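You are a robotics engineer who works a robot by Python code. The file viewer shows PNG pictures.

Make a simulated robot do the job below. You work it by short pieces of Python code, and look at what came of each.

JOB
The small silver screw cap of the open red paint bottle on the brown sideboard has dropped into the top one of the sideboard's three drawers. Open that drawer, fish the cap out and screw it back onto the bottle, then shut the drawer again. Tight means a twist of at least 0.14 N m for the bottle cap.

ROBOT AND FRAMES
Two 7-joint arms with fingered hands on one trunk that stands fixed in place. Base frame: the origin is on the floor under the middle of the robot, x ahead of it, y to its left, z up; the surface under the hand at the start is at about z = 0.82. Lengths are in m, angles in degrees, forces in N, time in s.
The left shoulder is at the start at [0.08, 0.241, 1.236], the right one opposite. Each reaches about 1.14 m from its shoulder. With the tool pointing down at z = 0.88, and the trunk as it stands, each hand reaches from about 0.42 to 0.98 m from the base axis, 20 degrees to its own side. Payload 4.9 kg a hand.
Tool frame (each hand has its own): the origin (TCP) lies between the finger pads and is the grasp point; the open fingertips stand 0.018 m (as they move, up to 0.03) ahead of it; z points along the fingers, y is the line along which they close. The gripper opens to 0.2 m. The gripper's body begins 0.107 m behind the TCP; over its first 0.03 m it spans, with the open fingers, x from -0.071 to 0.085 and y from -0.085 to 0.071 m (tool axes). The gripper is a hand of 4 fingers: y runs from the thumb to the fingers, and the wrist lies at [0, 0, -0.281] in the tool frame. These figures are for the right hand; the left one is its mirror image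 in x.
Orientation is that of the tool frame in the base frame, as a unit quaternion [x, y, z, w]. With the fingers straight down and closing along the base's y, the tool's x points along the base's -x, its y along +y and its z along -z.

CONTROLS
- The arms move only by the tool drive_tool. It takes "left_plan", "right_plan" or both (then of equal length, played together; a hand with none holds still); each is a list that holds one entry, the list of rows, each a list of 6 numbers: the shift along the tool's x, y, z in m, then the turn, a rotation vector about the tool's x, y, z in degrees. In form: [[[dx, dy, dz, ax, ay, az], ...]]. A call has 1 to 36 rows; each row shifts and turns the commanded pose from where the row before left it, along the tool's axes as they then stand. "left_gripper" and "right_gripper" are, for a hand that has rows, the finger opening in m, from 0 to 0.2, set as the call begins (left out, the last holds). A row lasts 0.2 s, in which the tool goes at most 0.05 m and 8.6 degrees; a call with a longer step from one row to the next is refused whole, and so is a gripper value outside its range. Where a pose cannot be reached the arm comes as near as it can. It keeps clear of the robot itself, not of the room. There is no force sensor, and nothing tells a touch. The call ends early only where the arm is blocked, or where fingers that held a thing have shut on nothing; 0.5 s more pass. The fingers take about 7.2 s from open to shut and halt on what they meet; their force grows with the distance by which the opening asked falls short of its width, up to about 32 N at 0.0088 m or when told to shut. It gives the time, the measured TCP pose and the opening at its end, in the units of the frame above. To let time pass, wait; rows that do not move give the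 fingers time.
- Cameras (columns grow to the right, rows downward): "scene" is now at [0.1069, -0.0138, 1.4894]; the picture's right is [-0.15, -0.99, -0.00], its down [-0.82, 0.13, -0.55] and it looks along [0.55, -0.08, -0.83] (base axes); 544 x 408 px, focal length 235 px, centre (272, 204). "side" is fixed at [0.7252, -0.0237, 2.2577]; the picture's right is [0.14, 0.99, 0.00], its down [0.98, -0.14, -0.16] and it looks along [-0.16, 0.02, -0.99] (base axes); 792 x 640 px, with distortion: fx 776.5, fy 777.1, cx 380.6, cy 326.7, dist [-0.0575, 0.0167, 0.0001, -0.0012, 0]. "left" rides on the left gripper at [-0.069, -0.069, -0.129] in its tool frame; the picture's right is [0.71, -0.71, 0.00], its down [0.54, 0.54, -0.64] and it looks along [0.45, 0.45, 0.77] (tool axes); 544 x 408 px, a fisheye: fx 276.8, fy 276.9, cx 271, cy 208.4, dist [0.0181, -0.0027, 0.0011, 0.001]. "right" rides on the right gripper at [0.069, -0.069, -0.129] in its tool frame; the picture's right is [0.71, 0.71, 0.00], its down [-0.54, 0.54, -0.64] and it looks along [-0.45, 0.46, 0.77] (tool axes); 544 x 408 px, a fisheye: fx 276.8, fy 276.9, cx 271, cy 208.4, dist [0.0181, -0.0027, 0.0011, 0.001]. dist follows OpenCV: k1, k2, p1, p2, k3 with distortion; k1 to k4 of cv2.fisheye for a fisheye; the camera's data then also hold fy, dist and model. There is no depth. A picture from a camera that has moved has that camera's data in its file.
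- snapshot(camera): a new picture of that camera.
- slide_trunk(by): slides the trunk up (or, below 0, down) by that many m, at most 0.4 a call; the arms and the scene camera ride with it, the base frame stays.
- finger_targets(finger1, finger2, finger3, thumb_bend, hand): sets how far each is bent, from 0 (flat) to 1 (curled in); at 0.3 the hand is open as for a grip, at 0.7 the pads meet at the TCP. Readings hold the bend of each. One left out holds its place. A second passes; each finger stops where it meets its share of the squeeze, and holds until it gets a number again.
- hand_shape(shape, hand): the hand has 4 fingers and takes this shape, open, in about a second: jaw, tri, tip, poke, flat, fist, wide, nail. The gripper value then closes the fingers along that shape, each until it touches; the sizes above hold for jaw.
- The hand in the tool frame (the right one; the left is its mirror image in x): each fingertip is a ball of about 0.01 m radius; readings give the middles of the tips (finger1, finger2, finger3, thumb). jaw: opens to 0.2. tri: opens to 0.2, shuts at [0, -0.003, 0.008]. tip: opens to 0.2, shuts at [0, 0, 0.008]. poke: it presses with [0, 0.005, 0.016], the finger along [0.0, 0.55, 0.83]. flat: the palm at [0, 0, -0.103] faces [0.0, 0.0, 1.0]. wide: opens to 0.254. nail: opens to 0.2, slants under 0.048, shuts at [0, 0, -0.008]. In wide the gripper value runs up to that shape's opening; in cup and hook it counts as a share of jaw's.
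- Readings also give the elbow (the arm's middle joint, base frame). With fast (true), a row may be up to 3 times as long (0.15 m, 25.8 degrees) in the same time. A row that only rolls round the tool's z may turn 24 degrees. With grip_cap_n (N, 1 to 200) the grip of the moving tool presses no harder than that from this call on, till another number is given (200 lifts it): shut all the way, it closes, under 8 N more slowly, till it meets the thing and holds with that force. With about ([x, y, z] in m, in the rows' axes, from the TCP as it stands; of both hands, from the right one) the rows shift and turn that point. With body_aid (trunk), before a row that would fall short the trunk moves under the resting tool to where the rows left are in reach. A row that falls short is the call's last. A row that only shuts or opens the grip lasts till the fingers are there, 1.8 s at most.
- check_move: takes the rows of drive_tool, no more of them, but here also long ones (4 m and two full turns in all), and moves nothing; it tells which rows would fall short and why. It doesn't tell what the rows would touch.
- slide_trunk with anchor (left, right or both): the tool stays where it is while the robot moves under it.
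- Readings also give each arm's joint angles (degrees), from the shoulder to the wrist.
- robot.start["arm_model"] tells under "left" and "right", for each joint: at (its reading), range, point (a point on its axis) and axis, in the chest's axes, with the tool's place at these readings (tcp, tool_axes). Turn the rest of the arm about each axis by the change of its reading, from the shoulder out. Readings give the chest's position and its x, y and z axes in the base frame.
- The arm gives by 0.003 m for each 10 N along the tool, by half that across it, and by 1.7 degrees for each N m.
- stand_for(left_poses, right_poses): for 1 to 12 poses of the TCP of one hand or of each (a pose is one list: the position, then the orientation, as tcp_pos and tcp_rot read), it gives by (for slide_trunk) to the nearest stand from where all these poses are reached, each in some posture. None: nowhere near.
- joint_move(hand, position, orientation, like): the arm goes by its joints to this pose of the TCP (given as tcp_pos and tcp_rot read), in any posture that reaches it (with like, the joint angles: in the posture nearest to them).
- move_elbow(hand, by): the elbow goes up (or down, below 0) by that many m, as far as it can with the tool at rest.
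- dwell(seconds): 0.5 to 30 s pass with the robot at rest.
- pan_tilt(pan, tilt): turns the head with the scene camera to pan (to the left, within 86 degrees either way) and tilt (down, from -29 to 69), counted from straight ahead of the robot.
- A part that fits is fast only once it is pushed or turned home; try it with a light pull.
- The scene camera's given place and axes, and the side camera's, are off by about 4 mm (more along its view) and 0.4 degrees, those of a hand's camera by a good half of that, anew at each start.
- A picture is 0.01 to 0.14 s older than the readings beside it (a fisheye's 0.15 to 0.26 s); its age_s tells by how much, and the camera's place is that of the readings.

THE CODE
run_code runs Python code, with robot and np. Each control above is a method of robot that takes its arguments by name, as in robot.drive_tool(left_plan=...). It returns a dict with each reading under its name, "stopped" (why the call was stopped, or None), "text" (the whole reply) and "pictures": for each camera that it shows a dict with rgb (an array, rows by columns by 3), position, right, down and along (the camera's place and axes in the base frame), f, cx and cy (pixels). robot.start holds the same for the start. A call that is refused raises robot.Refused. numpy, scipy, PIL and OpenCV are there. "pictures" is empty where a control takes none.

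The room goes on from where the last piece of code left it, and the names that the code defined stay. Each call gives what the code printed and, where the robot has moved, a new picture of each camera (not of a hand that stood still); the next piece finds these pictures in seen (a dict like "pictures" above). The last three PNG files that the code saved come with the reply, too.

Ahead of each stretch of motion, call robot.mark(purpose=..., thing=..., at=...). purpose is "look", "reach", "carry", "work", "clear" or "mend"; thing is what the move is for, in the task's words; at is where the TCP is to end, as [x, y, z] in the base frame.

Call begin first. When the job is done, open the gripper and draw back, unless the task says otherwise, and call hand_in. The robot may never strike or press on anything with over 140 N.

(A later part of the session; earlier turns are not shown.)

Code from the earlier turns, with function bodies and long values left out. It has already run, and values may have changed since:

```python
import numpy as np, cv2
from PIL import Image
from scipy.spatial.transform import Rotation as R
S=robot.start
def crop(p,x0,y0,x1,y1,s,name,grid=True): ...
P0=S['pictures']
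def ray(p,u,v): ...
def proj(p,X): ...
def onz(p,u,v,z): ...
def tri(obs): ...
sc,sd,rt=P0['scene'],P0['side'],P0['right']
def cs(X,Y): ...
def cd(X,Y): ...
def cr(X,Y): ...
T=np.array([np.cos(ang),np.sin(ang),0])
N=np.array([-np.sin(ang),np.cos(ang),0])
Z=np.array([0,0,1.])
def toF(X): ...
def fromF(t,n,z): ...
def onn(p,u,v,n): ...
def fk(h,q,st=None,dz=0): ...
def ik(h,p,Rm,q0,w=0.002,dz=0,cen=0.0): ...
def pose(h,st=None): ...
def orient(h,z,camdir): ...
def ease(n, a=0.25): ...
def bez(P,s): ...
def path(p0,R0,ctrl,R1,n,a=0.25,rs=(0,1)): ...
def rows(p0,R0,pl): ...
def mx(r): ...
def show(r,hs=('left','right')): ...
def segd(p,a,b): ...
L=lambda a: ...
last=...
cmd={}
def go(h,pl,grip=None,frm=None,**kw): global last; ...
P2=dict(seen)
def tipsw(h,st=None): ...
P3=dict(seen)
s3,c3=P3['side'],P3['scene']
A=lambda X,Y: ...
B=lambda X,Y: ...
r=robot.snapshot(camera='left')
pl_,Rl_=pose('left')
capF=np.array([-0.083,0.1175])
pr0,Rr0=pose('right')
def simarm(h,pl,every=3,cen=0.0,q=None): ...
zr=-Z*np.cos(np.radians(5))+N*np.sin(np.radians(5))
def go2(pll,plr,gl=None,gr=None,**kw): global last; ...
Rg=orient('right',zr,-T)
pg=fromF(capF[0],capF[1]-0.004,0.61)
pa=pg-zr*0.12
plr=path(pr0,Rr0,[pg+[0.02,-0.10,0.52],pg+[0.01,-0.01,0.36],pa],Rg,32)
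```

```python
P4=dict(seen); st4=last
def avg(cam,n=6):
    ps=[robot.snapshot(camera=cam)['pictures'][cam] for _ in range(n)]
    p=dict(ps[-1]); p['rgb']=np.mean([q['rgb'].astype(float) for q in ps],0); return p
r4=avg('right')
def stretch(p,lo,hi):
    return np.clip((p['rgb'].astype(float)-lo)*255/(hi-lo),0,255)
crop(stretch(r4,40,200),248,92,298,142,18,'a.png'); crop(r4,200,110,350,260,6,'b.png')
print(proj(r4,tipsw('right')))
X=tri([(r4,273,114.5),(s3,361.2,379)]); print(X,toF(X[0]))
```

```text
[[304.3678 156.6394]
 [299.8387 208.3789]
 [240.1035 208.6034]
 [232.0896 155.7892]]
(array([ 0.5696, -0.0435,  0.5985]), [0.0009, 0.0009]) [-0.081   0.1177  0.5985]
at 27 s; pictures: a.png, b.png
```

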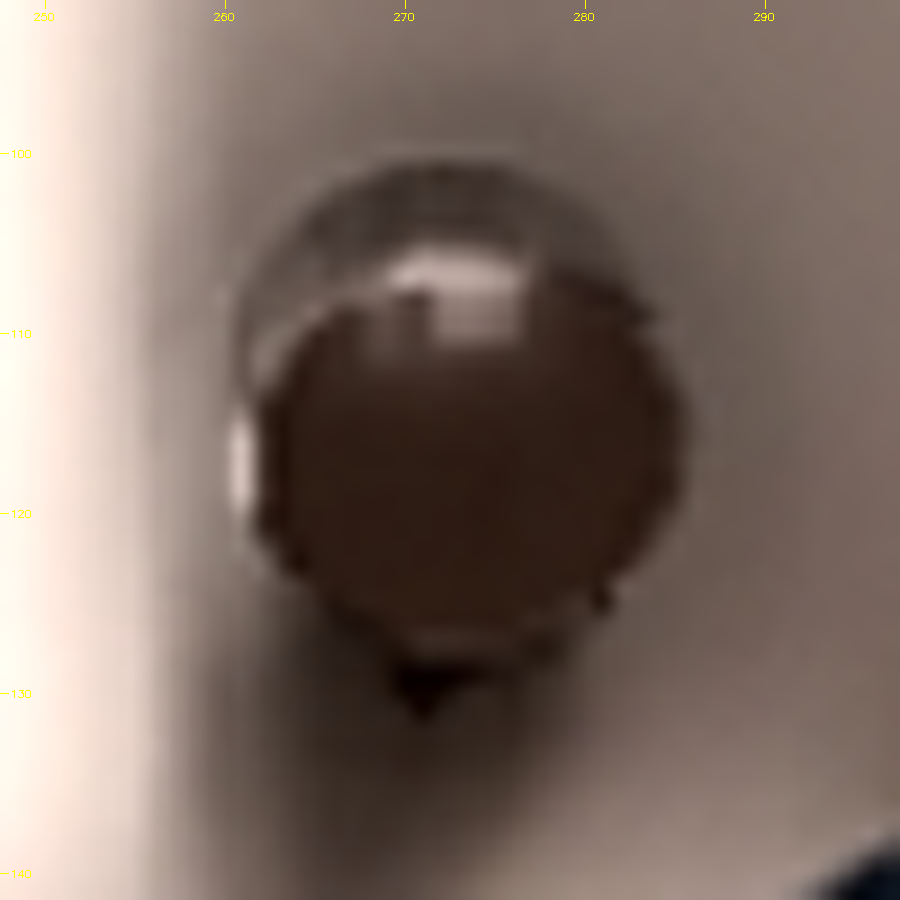

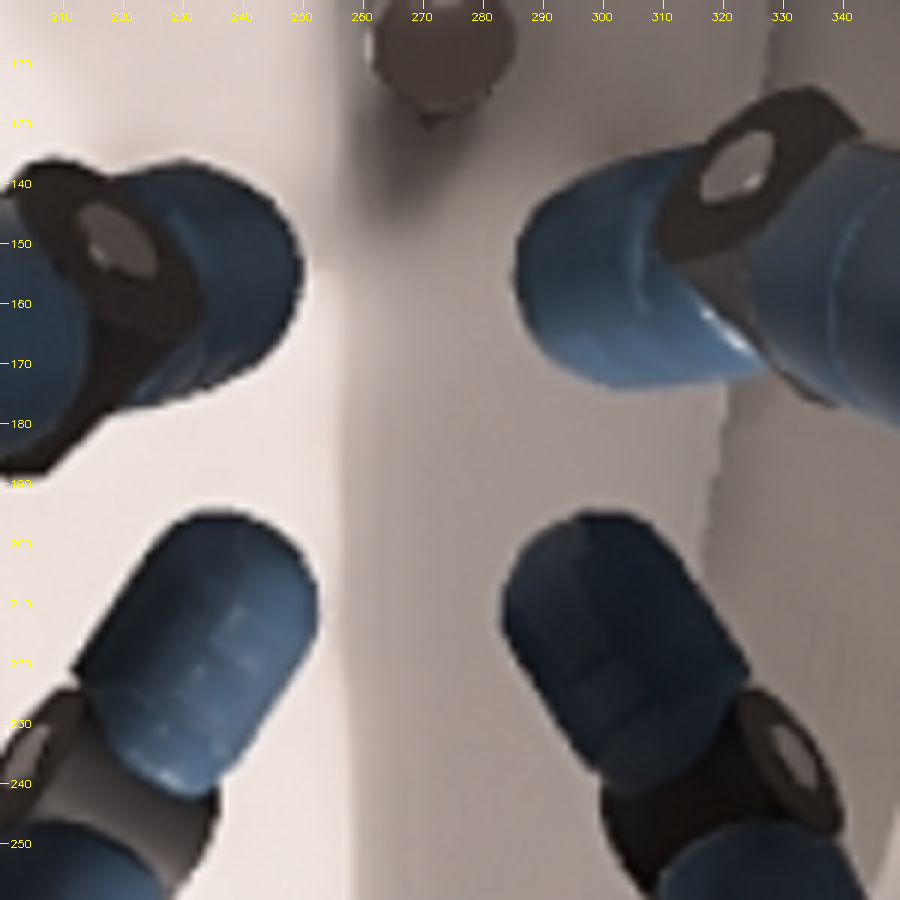

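```python
X=tri([(r4,273,117),(s3,361.2,379)]); print(X,toF(X[0]))
print('wall foot',toF(onz(r4,328,120,0.59)),'box top',toF(onz(r4,387,110,0.70)),toF(onz(r4,398,10,0.70)))
pg=fromF(-0.082,0.115,0.61); pa2=pg-zr*0.035
robot.mark(purpose='reach',thing='silver screw cap in the top drawer',at=L(pg))
go('right',path(*cmd['right'],[pa2],Rg,8))
```

```text
(array([ 0.5702, -0.0435,  0.6043]), [0.0008, 0.0008]) [-0.0805  0.1173  0.6043]
wall foot [-0.0715  0.1788  0.59  ] box top [-0.1247  0.1848  0.7   ] [-0.1907  0.1814  0.7   ]
t 28.6 stopped None
right [ 0.571  -0.0474  0.6461] F [-0.0827  0.114   0.6461] z [-0.0561  0.0598 -0.9966] w 0.0375 jaw bend [0.63, 0.63, 0.63, 0.62]
  tips [[0.0279, 0.0003, 0.0079], [0.0003, 0.0277, 0.0082], [-0.0275, 0.0, 0.0081], [-0.0009, -0.0294, 0.0079]]
  q [30.2, 74.3, -116.5, 100.0, 72.6, -65.4, -14.1] elbow [0.4687, -0.4213, 1.0982]
chest [0.0045, -0.0007, 1.2353]
  err [-0.0019  0.0009  0.0012] [-0.0899 -0.3323  0.4219]
at 29 s; pictures: scene, right, side
```

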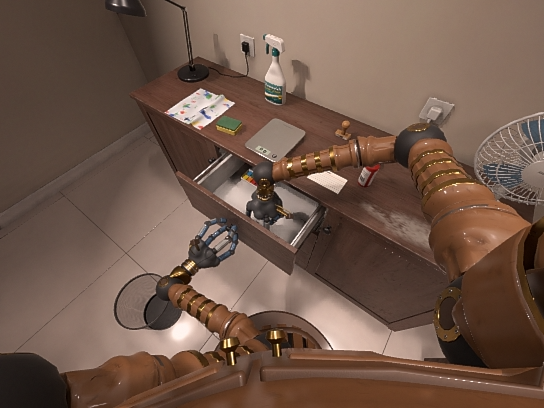

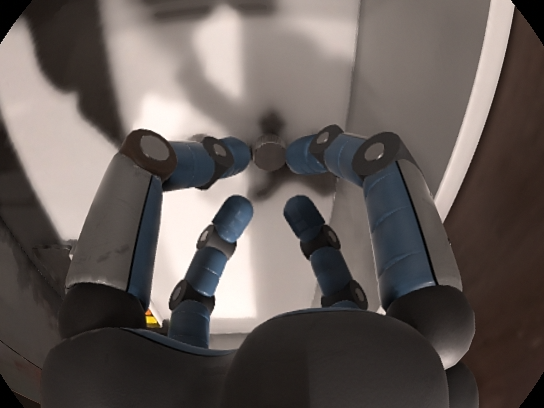

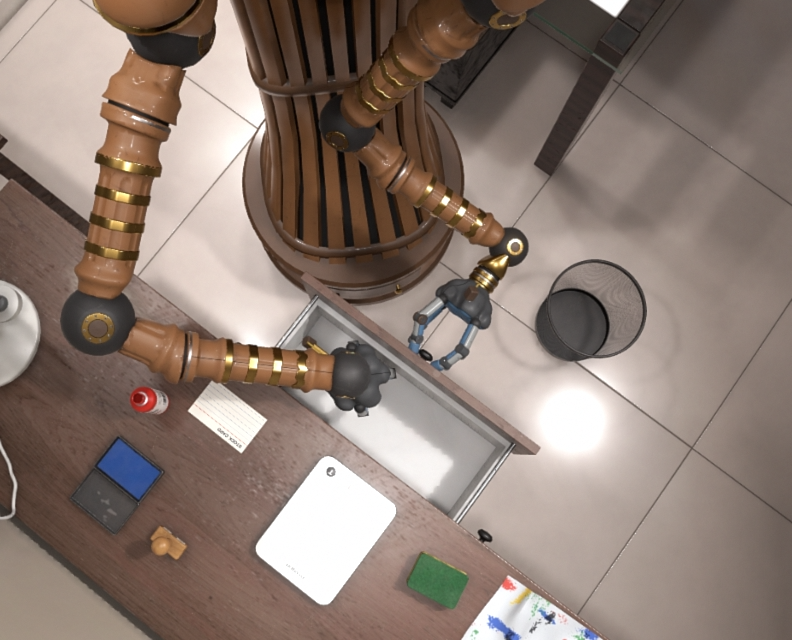

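```python
r5=avg('right'); st5=last
def circ(c,r,ax=Z,n=72):
    ax=np.array(ax,float); u=np.cross(ax,[1,0,0.]); u/=np.linalg.norm(u); v=np.cross(ax,u); a=np.linspace(0,2*np.pi,n,endpoint=False)
    return np.array(c)+r*(np.outer(np.cos(a),u)+np.outer(np.sin(a),v))
def over(p,box,s,name,sets,lo=0,hi=255):
    x0,y0,x1,y1=box; crop(stretch(p,lo,hi),x0,y0,x1,y1,s,name); im=np.array(Image.open(name))
    cols=[(0,255,0),(0,255,255),(255,0,255),(255,255,0)]
    for k,P in enumerate(sets):
        for u,v in proj(p,P): cv2.circle(im,(int(round((u-x0+.5)*s)),int(round((v-y0+.5)*s))),1,cols[k%4],-1)
    Image.fromarray(im).save(name)
X=tri([(r4,273,117),(r5,268.8,155.5)]); print(X,toF(X[0])); c=X[0]
over(r5,(240,125,300,185),15,'a.png',[circ(c,0.012),circ(c-0.014*Z,0.012)],30,200)
over(r4,(248,92,298,142),15,'b.png',[circ(c,0.012),circ(c-0.014*Z,0.012)],30,200)
```

```text
(array([ 0.5768, -0.0334,  0.5734]), [0.0012, 0.0012]) [-0.0687  0.1198  0.5734]
at 29 s; pictures: a.png, b.png
```

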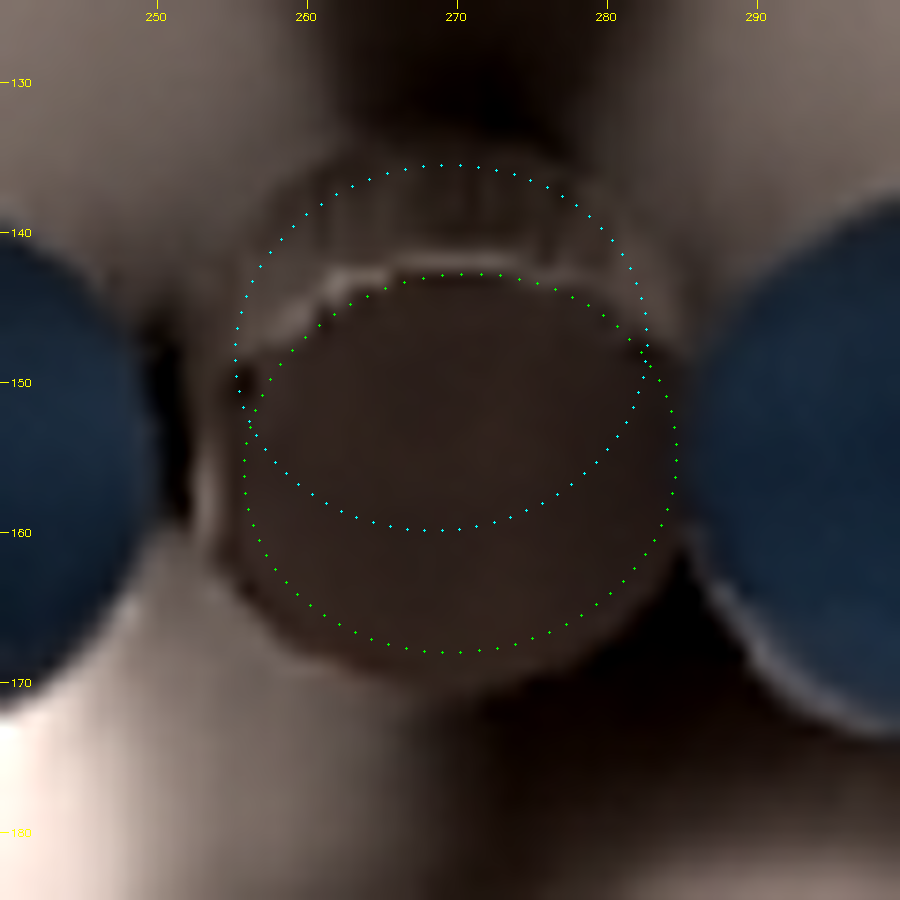

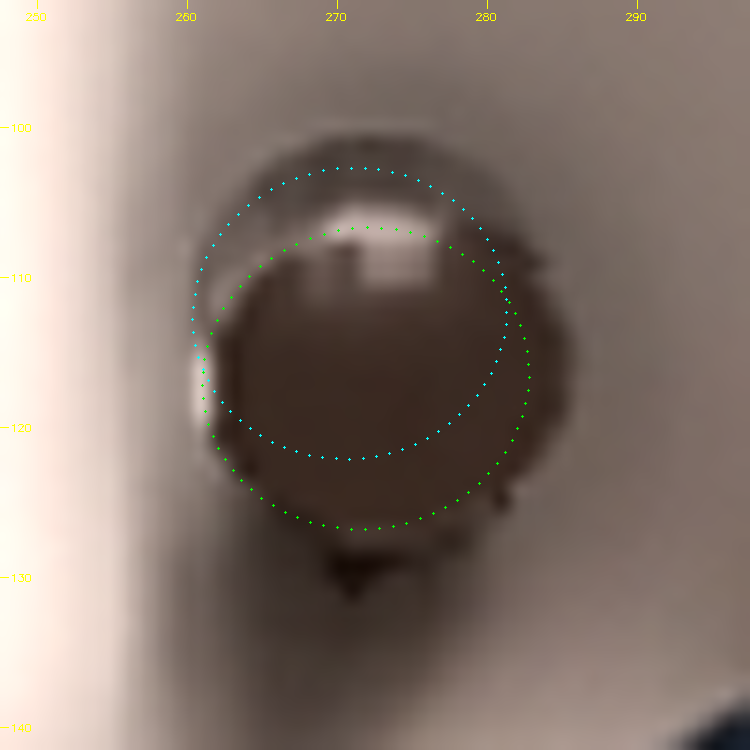

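```python
print(r4['age_s'],r5['age_s'],r4['position'],r5['position'],r4['along'],r5['along'])
last=robot.dwell(seconds=0.5); show(last,('right',))
r6=avg('right'); print(r6['position'],r6['along'])
c=tri([(r4,273,117),(s3,361.2,379)])[0]
over(r6,(240,125,300,185),15,'a.png',[circ(c,0.012),circ(c-0.014*Z,0.012)],30,200)
crop(r4,0,0,544,408,2,'b.png'); crop(r6,0,0,544,408,2,'c.png')
```

```text
0.232 0.236 [ 0.5156 -0.1309  0.8614] [ 0.5092 -0.1242  0.7747] [ 0.4083  0.5029 -0.7618] [ 0.4074  0.5    -0.7642]
t 29.1 stopped None
right [ 0.5711 -0.0474  0.6464] F [-0.0826  0.1139  0.6464] z [-0.0561  0.0598 -0.9966] w 0.0375 jaw bend [0.63, 0.63, 0.63, 0.62]
  tips [[0.0279, 0.0003, 0.0079], [0.0003, 0.0277, 0.0082], [-0.0275, 0.0, 0.0081], [-0.0009, -0.0294, 0.0079]]
  q [30.3, 74.4, -116.5, 100.1, 72.6, -65.4, -14.1] elbow [0.4687, -0.4213, 1.0982]
chest [0.0045, -0.0007, 1.2353]
[ 0.5092 -0.1243  0.7748] [ 0.4079  0.5003 -0.7638]
at 29 s; pictures: scene, side, a.png, b.png, c.png
```

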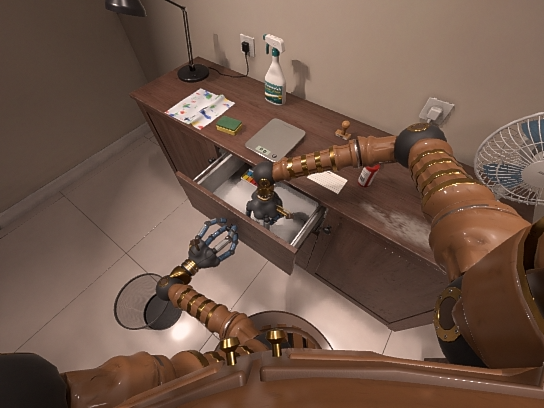

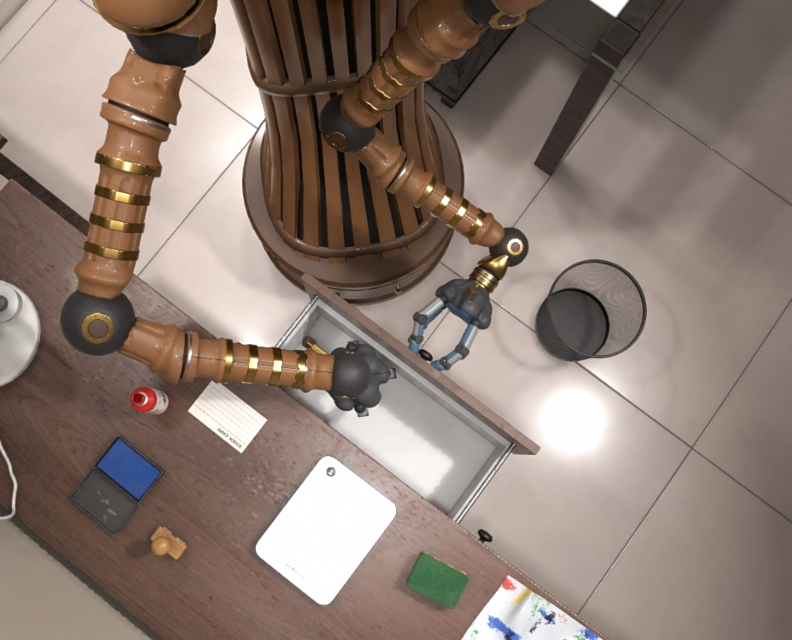

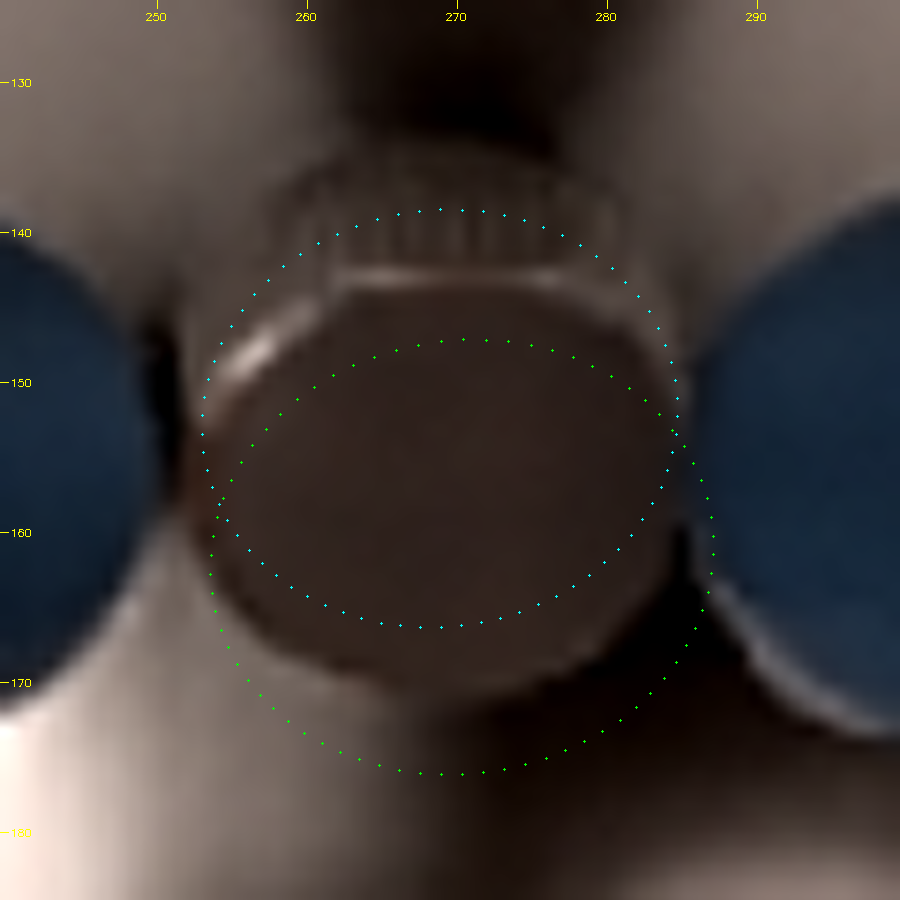

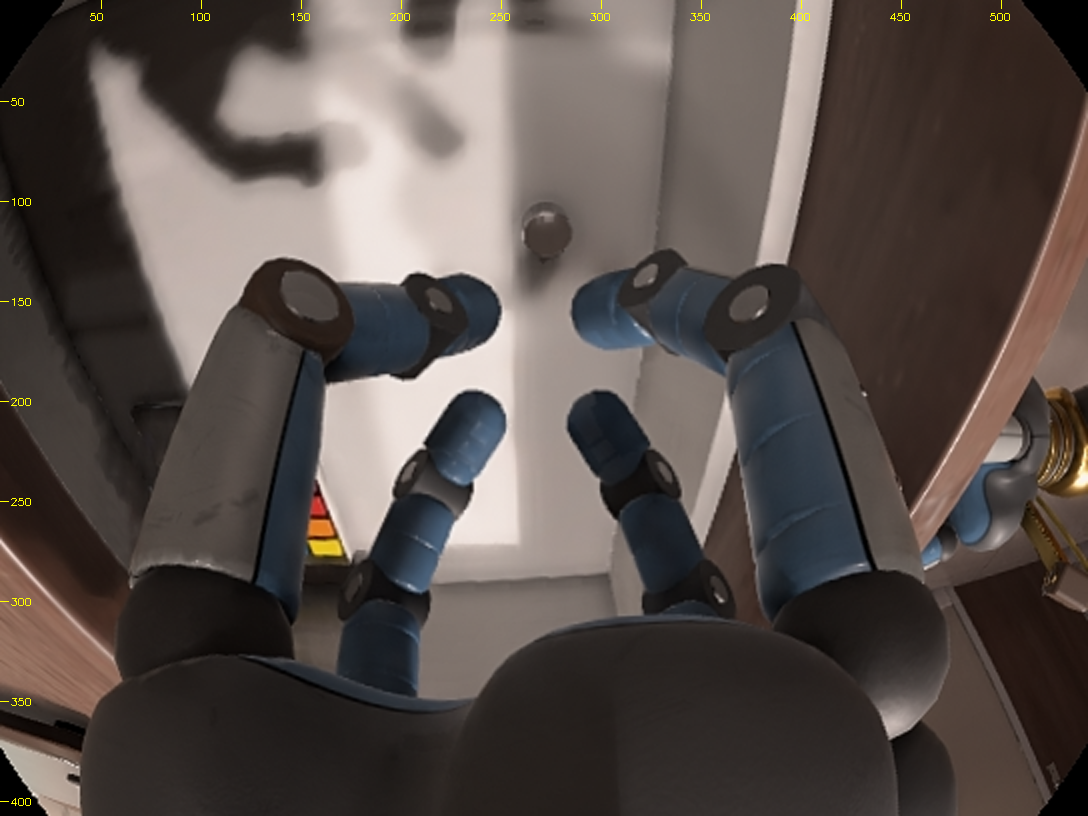

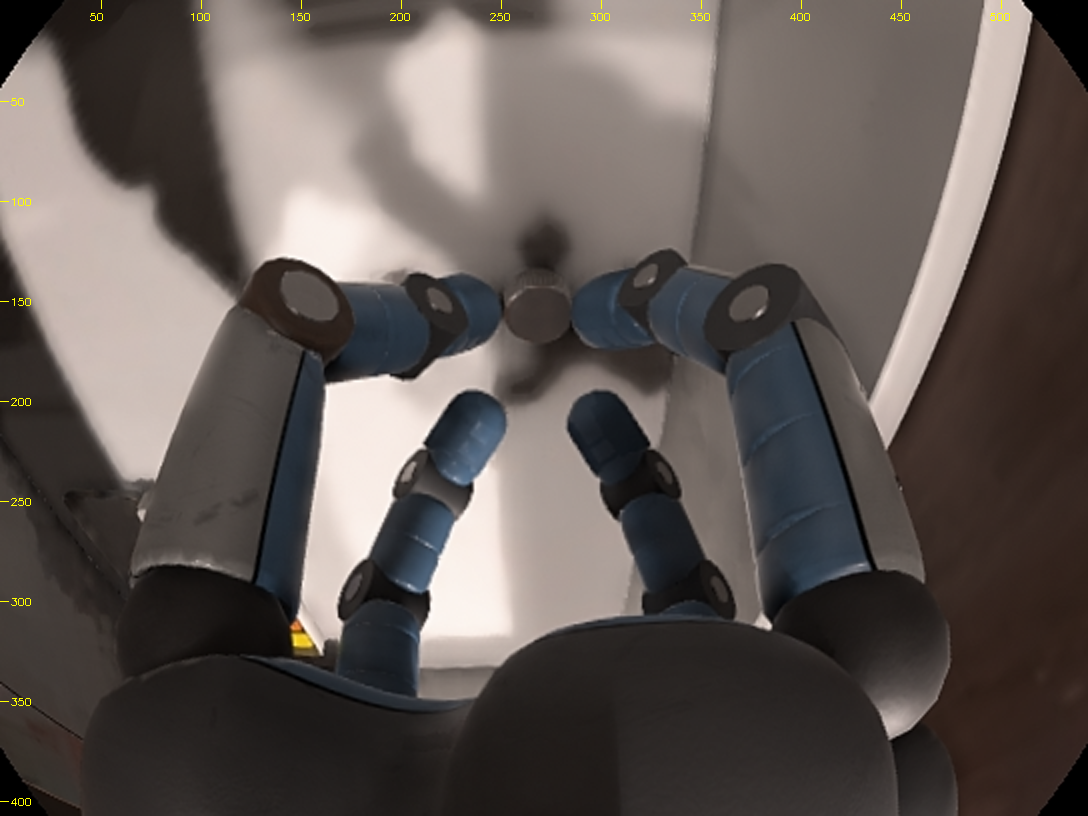

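```python
for z in (0.56,0.57,0.58,0.59,0.60):
    print(z,'far',toF(onz(r4,280,289.5,z))[:2],toF(onz(r4,305,286,z))[:2],toF(onz(r6,230,333.5,z))[:2],'side',toF(onz(*A(1024,768),z))[:2])
    print('   wall',toF(onz(r4,329,110,z))[:2],toF(onz(r6,348,130,z))[:2],toF(onz(r4,335.5,30,z))[:2],toF(onz(r6,355.5,60,z))[:2],' cap',toF(onz(r4,273,117,z+.014))[:2],toF(onz(r6,268.6,156.5,z+.014))[:2],toF(onz(s3,361.2,379,z+.014))[:2])
crop(r4,140,240,330,345,6,'a.png'); crop(r6,140,240,330,345,6,'b.png')
s6=seen['side']; crop(s6,290,325,410,425,8,'c.png')
p_,R_=pose('right'); print('wrist',proj(s6,p_-0.281*R_[:,2]),'cam',proj(s6,r6['position']))
p_,R_=pose('right',st4); print('wrist4',proj(s6,p_-0.281*R_[:,2]),'cam',proj(s6,r4['position']))
for st,rr in ((S,P0['right']),(st4,r4),(st5,r5),(last,r6)):
    p_,R_=pose('right',st); print(R_.T@(rr['position']-p_),R_.T@rr['along'],R_.T@rr['right']); f=fk('right',st['right_joint angles'],st); print('   fk',f[0]-p_,np.degrees(R.from_matrix(f[1]@R_.T).as_rotvec()))
```

```text
0.56 far [0.285  0.1407] [0.2795 0.1905] [0.2886 0.05  ] side [0.2371 0.1789]
   wall [-0.0722  0.188 ] [-0.0858  0.1892] [-0.166   0.1869] [-0.1481  0.1875]  cap [-0.0688  0.121 ] [-0.0682  0.1183] [-0.0827  0.1182]
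0.57 far [0.2696 0.1392] [0.2642 0.1873] [0.2668 0.0525] side [0.2359 0.178 ]
   wall [-0.0758  0.1849] [-0.0902  0.1852] [-0.1665  0.1839] [-0.1496  0.1836]  cap [-0.0727  0.12  ] [-0.0738  0.1176] [-0.082   0.1176]
0.58 far [0.2541 0.1376] [0.2489 0.1841] [0.2449 0.0549] side [0.2348 0.1771]
   wall [-0.0794  0.1818] [-0.0946  0.1812] [-0.167   0.1808] [-0.1511  0.1797]  cap [-0.0766  0.1191] [-0.0794  0.1168] [-0.0812  0.117 ]
0.59 far [0.2387 0.136 ] [0.2337 0.1808] [0.2231 0.0574] side [0.2337 0.1761]
   wall [-0.083   0.1786] [-0.099   0.1772] [-0.1675  0.1777] [-0.1527  0.1757]  cap [-0.0805  0.1182] [-0.085  0.116] [-0.0805  0.1165]
0.6 far [0.2232 0.1345] [0.2184 0.1776] [0.2012 0.0599] side [0.2325 0.1752]
   wall [-0.0866  0.1755] [-0.1035  0.1731] [-0.168   0.1746] [-0.1542  0.1718]  cap [-0.0844  0.1172] [-0.0906  0.1153] [-0.0797  0.1159]
wrist [[346.1969 372.8497]] cam [[313.4594 345.0562]]
wrist4 [[339.9342 371.8836]] cam [[306.2187 342.6297]]
[ 0.0689 -0.0712 -0.1304] [-0.4532  0.4569  0.7654] [ 0.7083  0.7059 -0.0019]
   fk [-0.005   0.0022  0.0044] [-0.1748 -0.2581  0.1229]
[ 0.069  -0.0682 -0.1307] [-0.4531  0.4553  0.7664] [ 0.7075  0.7068 -0.0017]
   fk [-0.0035  0.0016  0.0026] [-0.0943 -0.1442 -0.0447]
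[ 0.0693 -0.0688 -0.1293] [-0.4523  0.4522  0.7687] [ 0.7067  0.7074 -0.0005]
   fk [-0.0032  0.0019  0.0019] [-0.1797 -0.0662 -0.0139]
[ 0.0694 -0.0689 -0.1291] [-0.4527  0.4526  0.7683] [ 0.7066  0.7075 -0.0004]
   fk [-0.0029  0.001   0.0024] [-0.1867 -0.1262 -0.0277]
at 29 s; pictures: a.png, b.png, c.png
```

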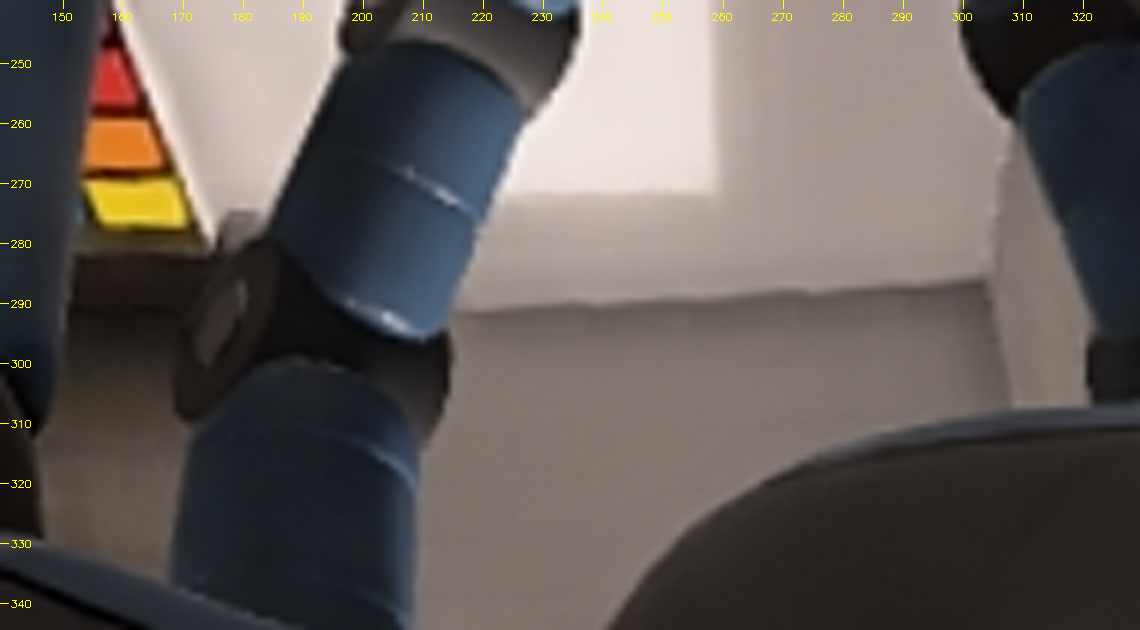

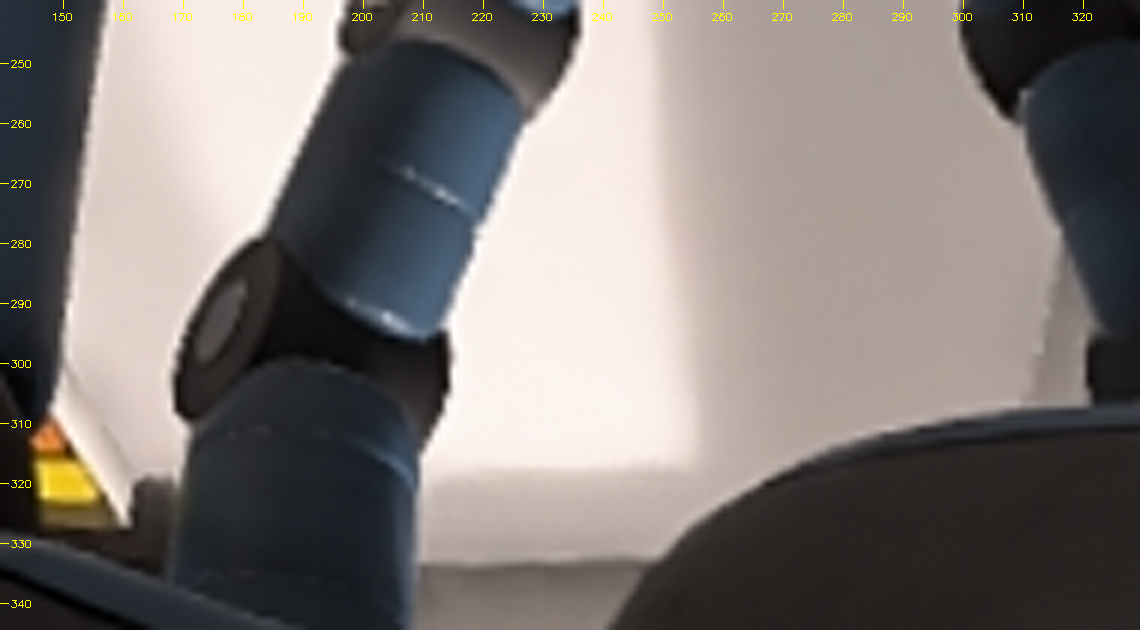

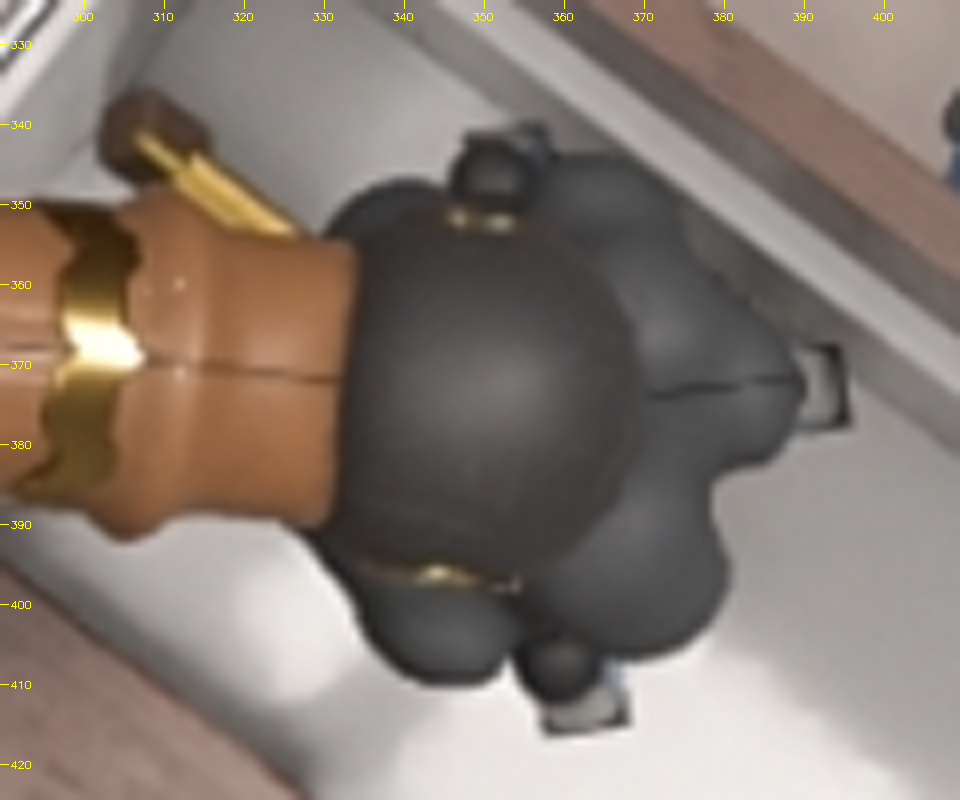

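```python
zr1=-Z*np.cos(np.radians(1))+N*np.sin(np.radians(1)); Rv=orient('right',zr1,-T)
pg=fromF(-0.082,0.1105,0.602)
robot.mark(purpose='reach',thing='silver screw cap in the top drawer',at=L(pg))
go('right',path(*cmd['right'],[pg],Rv,8,a=0.35))
r7=avg('right'); crop(r7,200,110,350,260,6,'a.png')
```

```text
t 31.2 stopped None
right [ 0.5732 -0.048   0.6078] F [-0.0816  0.112   0.6078] z [-0.012   0.01   -0.9999] w 0.0378 jaw bend [0.63, 0.63, 0.63, 0.62]
  tips [[0.0279, 0.0003, 0.0079], [0.0003, 0.0277, 0.0082], [-0.0269, 0.0003, 0.0078], [0.0001, -0.0283, 0.0084]]
  q [27.7, 72.3, -119.3, 97.0, 67.3, -64.5, -11.1] elbow [0.4696, -0.3991, 1.0782]
chest [0.0028, -0.0019, 1.237]
  err [-0.0008  0.0014  0.0058] [-0.1335 -0.02    0.3153]
at 31 s; pictures: scene, right, side, a.png
```

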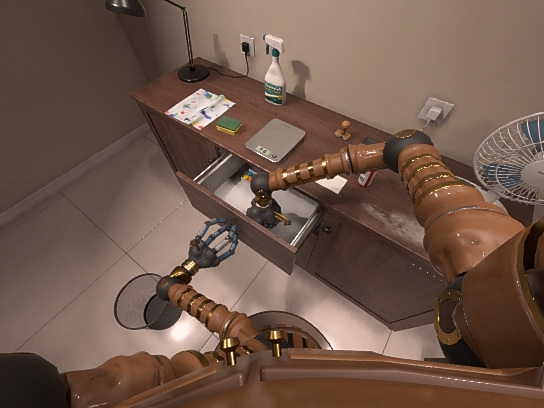

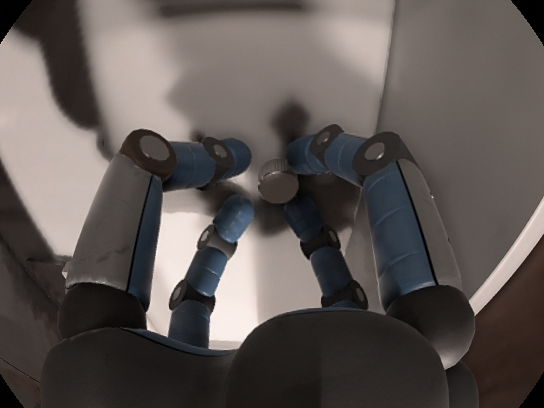

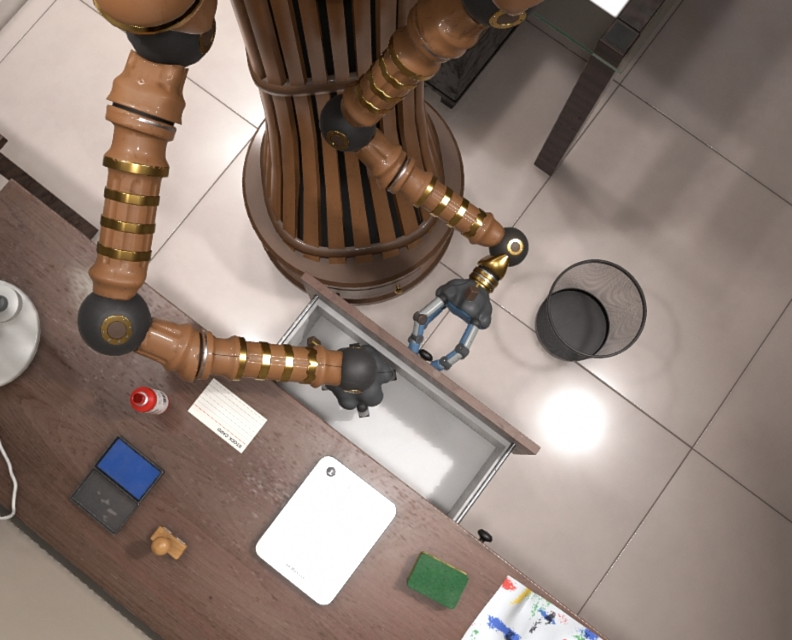

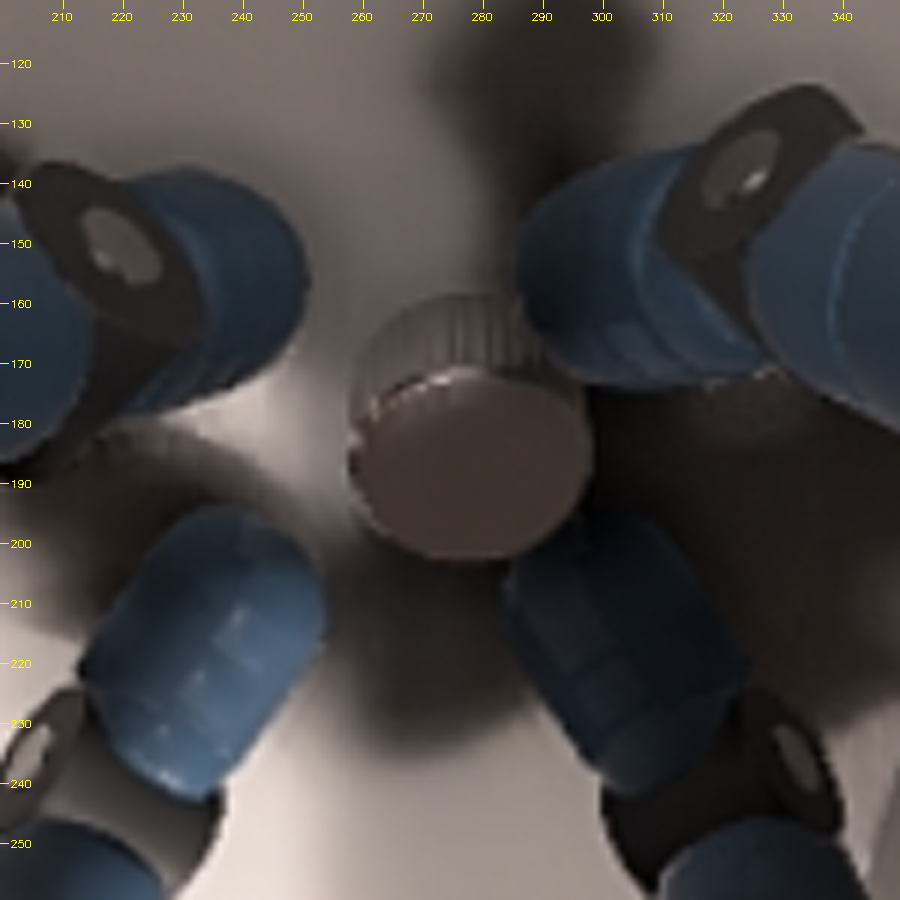

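```python
pg=fromF(-0.082,0.113,0.6055)
robot.mark(purpose='reach',thing='silver screw cap in the top drawer',at=L(pg))
go('right',[(pg,Rv)]*7,0.0,grip_cap_n=20)
r8=avg('right'); crop(r8,200,110,350,260,6,'a.png')
```

```text
t 32.7 stopped None
right [ 0.5709 -0.0477  0.6077] F [-0.083   0.1138  0.6077] z [-0.01    0.008  -0.9999] w 0.02 jaw bend [0.67, 0.66, 0.67, 0.66]
  tips [[0.019, 0.0009, 0.0084], [0.0004, 0.0187, 0.0077], [-0.0178, -0.0007, 0.0073], [-0.0001, -0.0178, 0.0075]]
  q [27.5, 72.2, -119.3, 97.3, 67.0, -64.7, -10.6] elbow [0.4687, -0.4035, 1.0797]
chest [0.0044, -0.0004, 1.2353]
  err [-0.0013 -0.0001  0.0022] [-0.2483 -0.1344  0.3153]
at 33 s; pictures: scene, right, side, a.png
```

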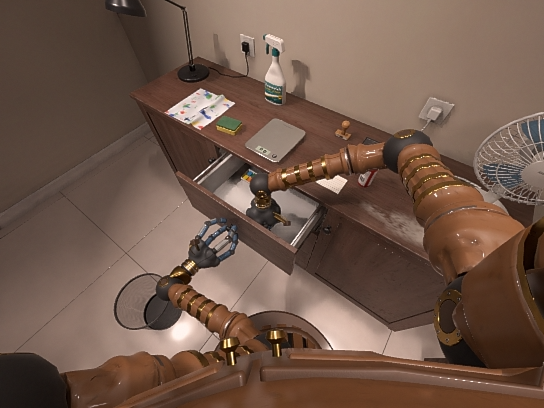

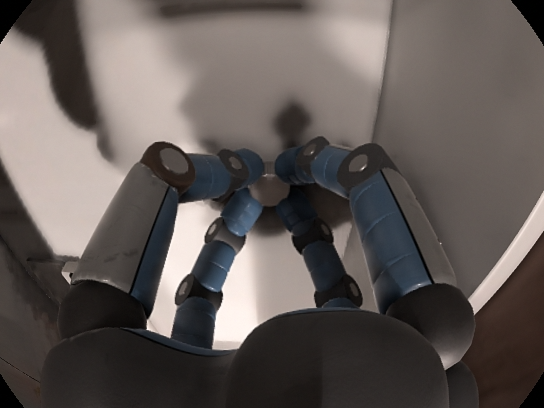

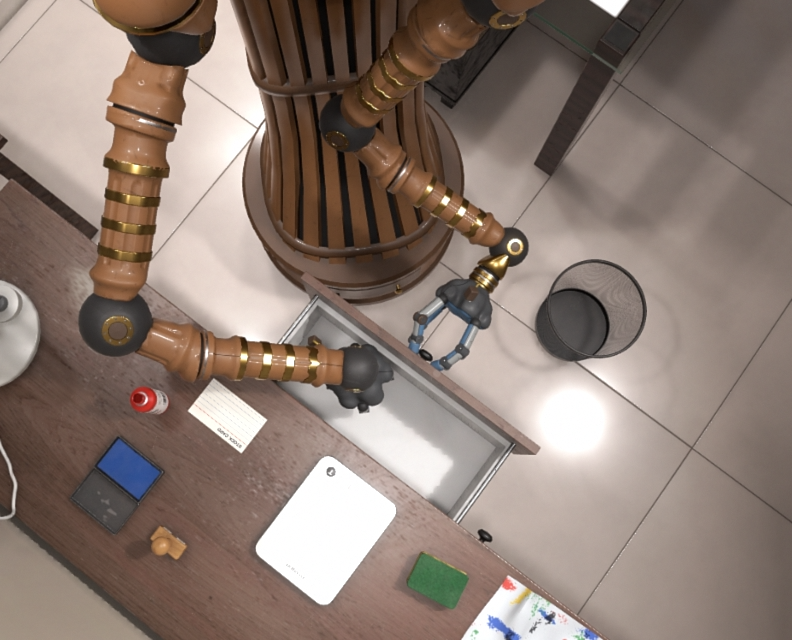

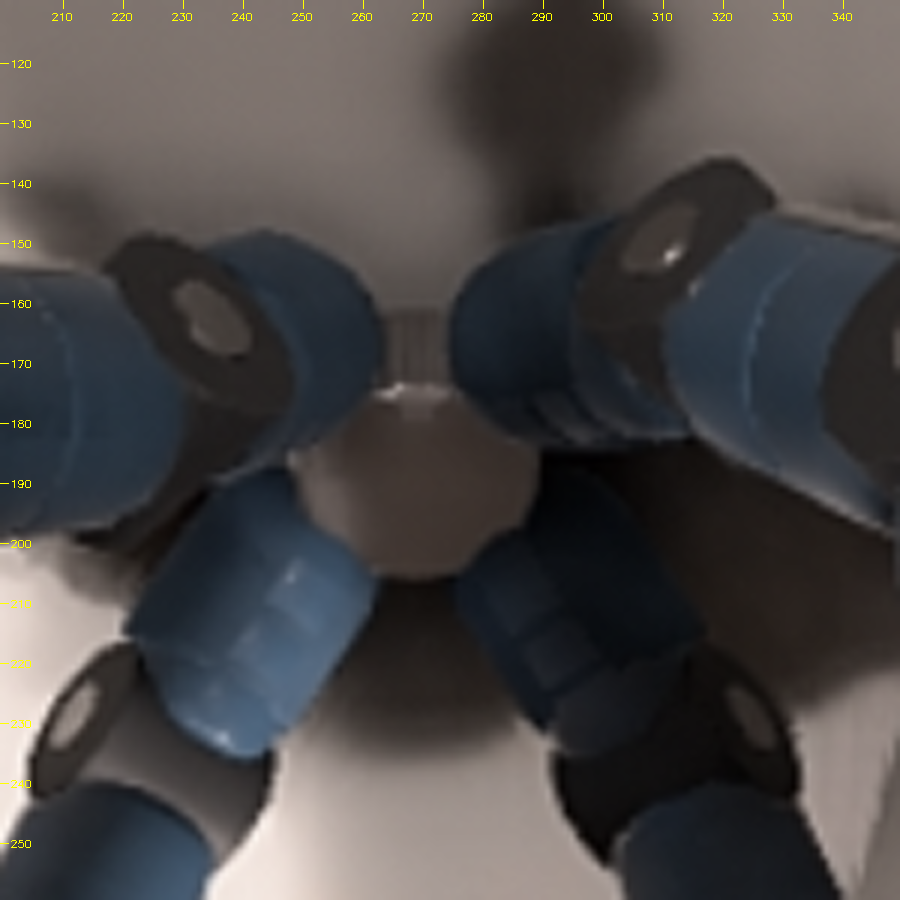

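```python
st8=last
def toolcam(p,h):
    q=dict(p); s=1 if h=='right' else -1
    q['position']=np.array([s*0.069,-0.069,-0.129]); al=np.array([-s*0.4535,0.4535,0.767]); al/=np.linalg.norm(al)
    q['along']=al; q['right']=np.array([1,s,0])/2**.5; q['down']=np.cross(al,q['right']); return q
def onpl(p,u,v,n,d):
    o,r=ray(p,u,v); n=np.array(n,float); return o+r*(d-o@n)/(r@n)
tc=toolcam(r8,'right'); tl_=toolcam(P2['left'],'left')
for nm,cam,s,px in [('0.11',tc,1,[(87,120),(447,123),(113,70),(424,70)]),('0.037L',tl_,-1,[(409,145),(144,146),(338,141),(199,131)]),('0.028',tc,1,[(154.5,148),(374.5,151.5),(220,151),(322.5,137.5)]),('0.018',tc,1,[(173.5,161),(359.5,162),(234.5,162),(309.5,150)])]:
    print(nm,'thumb kn',onpl(cam,*px[0],[s,0,0],0.013),'f1 kn',onpl(cam,*px[1],[0,-1,0],0.013),'thumb d',onpl(cam,*px[2],[s,0,0],0.012),'f1 d',onpl(cam,*px[3],[0,-1,0],0.012))
# cap in the hand
for zt_ in (0.002,0.003,0.004): print('cap top',onpl(tc,268.7,189.3,[0,0,1],zt_),np.linalg.norm(onpl(tc,248,189.3,[0,0,1],zt_)-onpl(tc,289.4,189.3,[0,0,1],zt_)))
over(tc,(235,150,305,220),12,'a.png',[circ([-0.0007,-0.0012,0.003],0.012),circ([-0.0007,-0.0012,0.018],0.012)],0,180)
def bottle(c,zs=0.912,zm=0.942): return [circ([c[0],c[1],0.82],0.0225),circ([c[0],c[1],zs],0.0225),circ([c[0],c[1],zm],0.009),circ([c[0],c[1],zm-0.014],0.009)]
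b0=np.array([0.5832,-0.4216])
over(rt,(295,100,360,165),14,'b.png',bottle(onz(*cr(442,438),0.942)))
over(sc,(345,148,392,195),18,'c.png',bottle(onz(*cs(978,246),0.942)))
```

```text
0.11 thumb kn [ 0.013  -0.0916 -0.0591] f1 kn [ 0.089  -0.013  -0.0579] thumb d [ 0.012  -0.1039 -0.0216] f1 d [ 0.1027 -0.012  -0.0189]
0.037L thumb kn [-0.013  -0.0749 -0.0553] f1 kn [-0.0718 -0.013  -0.0522] thumb d [-0.012  -0.053  -0.0218] f1 d [-0.0571 -0.012  -0.0173]
0.028 thumb kn [ 0.013  -0.0685 -0.0495] f1 kn [ 0.064  -0.013  -0.0465] thumb d [ 0.012  -0.0443 -0.0199] f1 d [ 0.0467 -0.012  -0.0093]
0.018 thumb kn [ 0.013  -0.0605 -0.049 ] f1 kn [ 0.0574 -0.013  -0.0462] thumb d [ 0.012  -0.0357 -0.0195] f1 d [ 0.0382 -0.012  -0.011 ]
cap top [ 0.0009 -0.0028  0.002 ] 0.024223821487035082
cap top [ 0.0004 -0.0023  0.003 ] 0.024408736154875054
cap top [-0.0002 -0.0018  0.004 ] 0.024593650822715023
at 33 s; pictures: a.png, b.png, c.png
```

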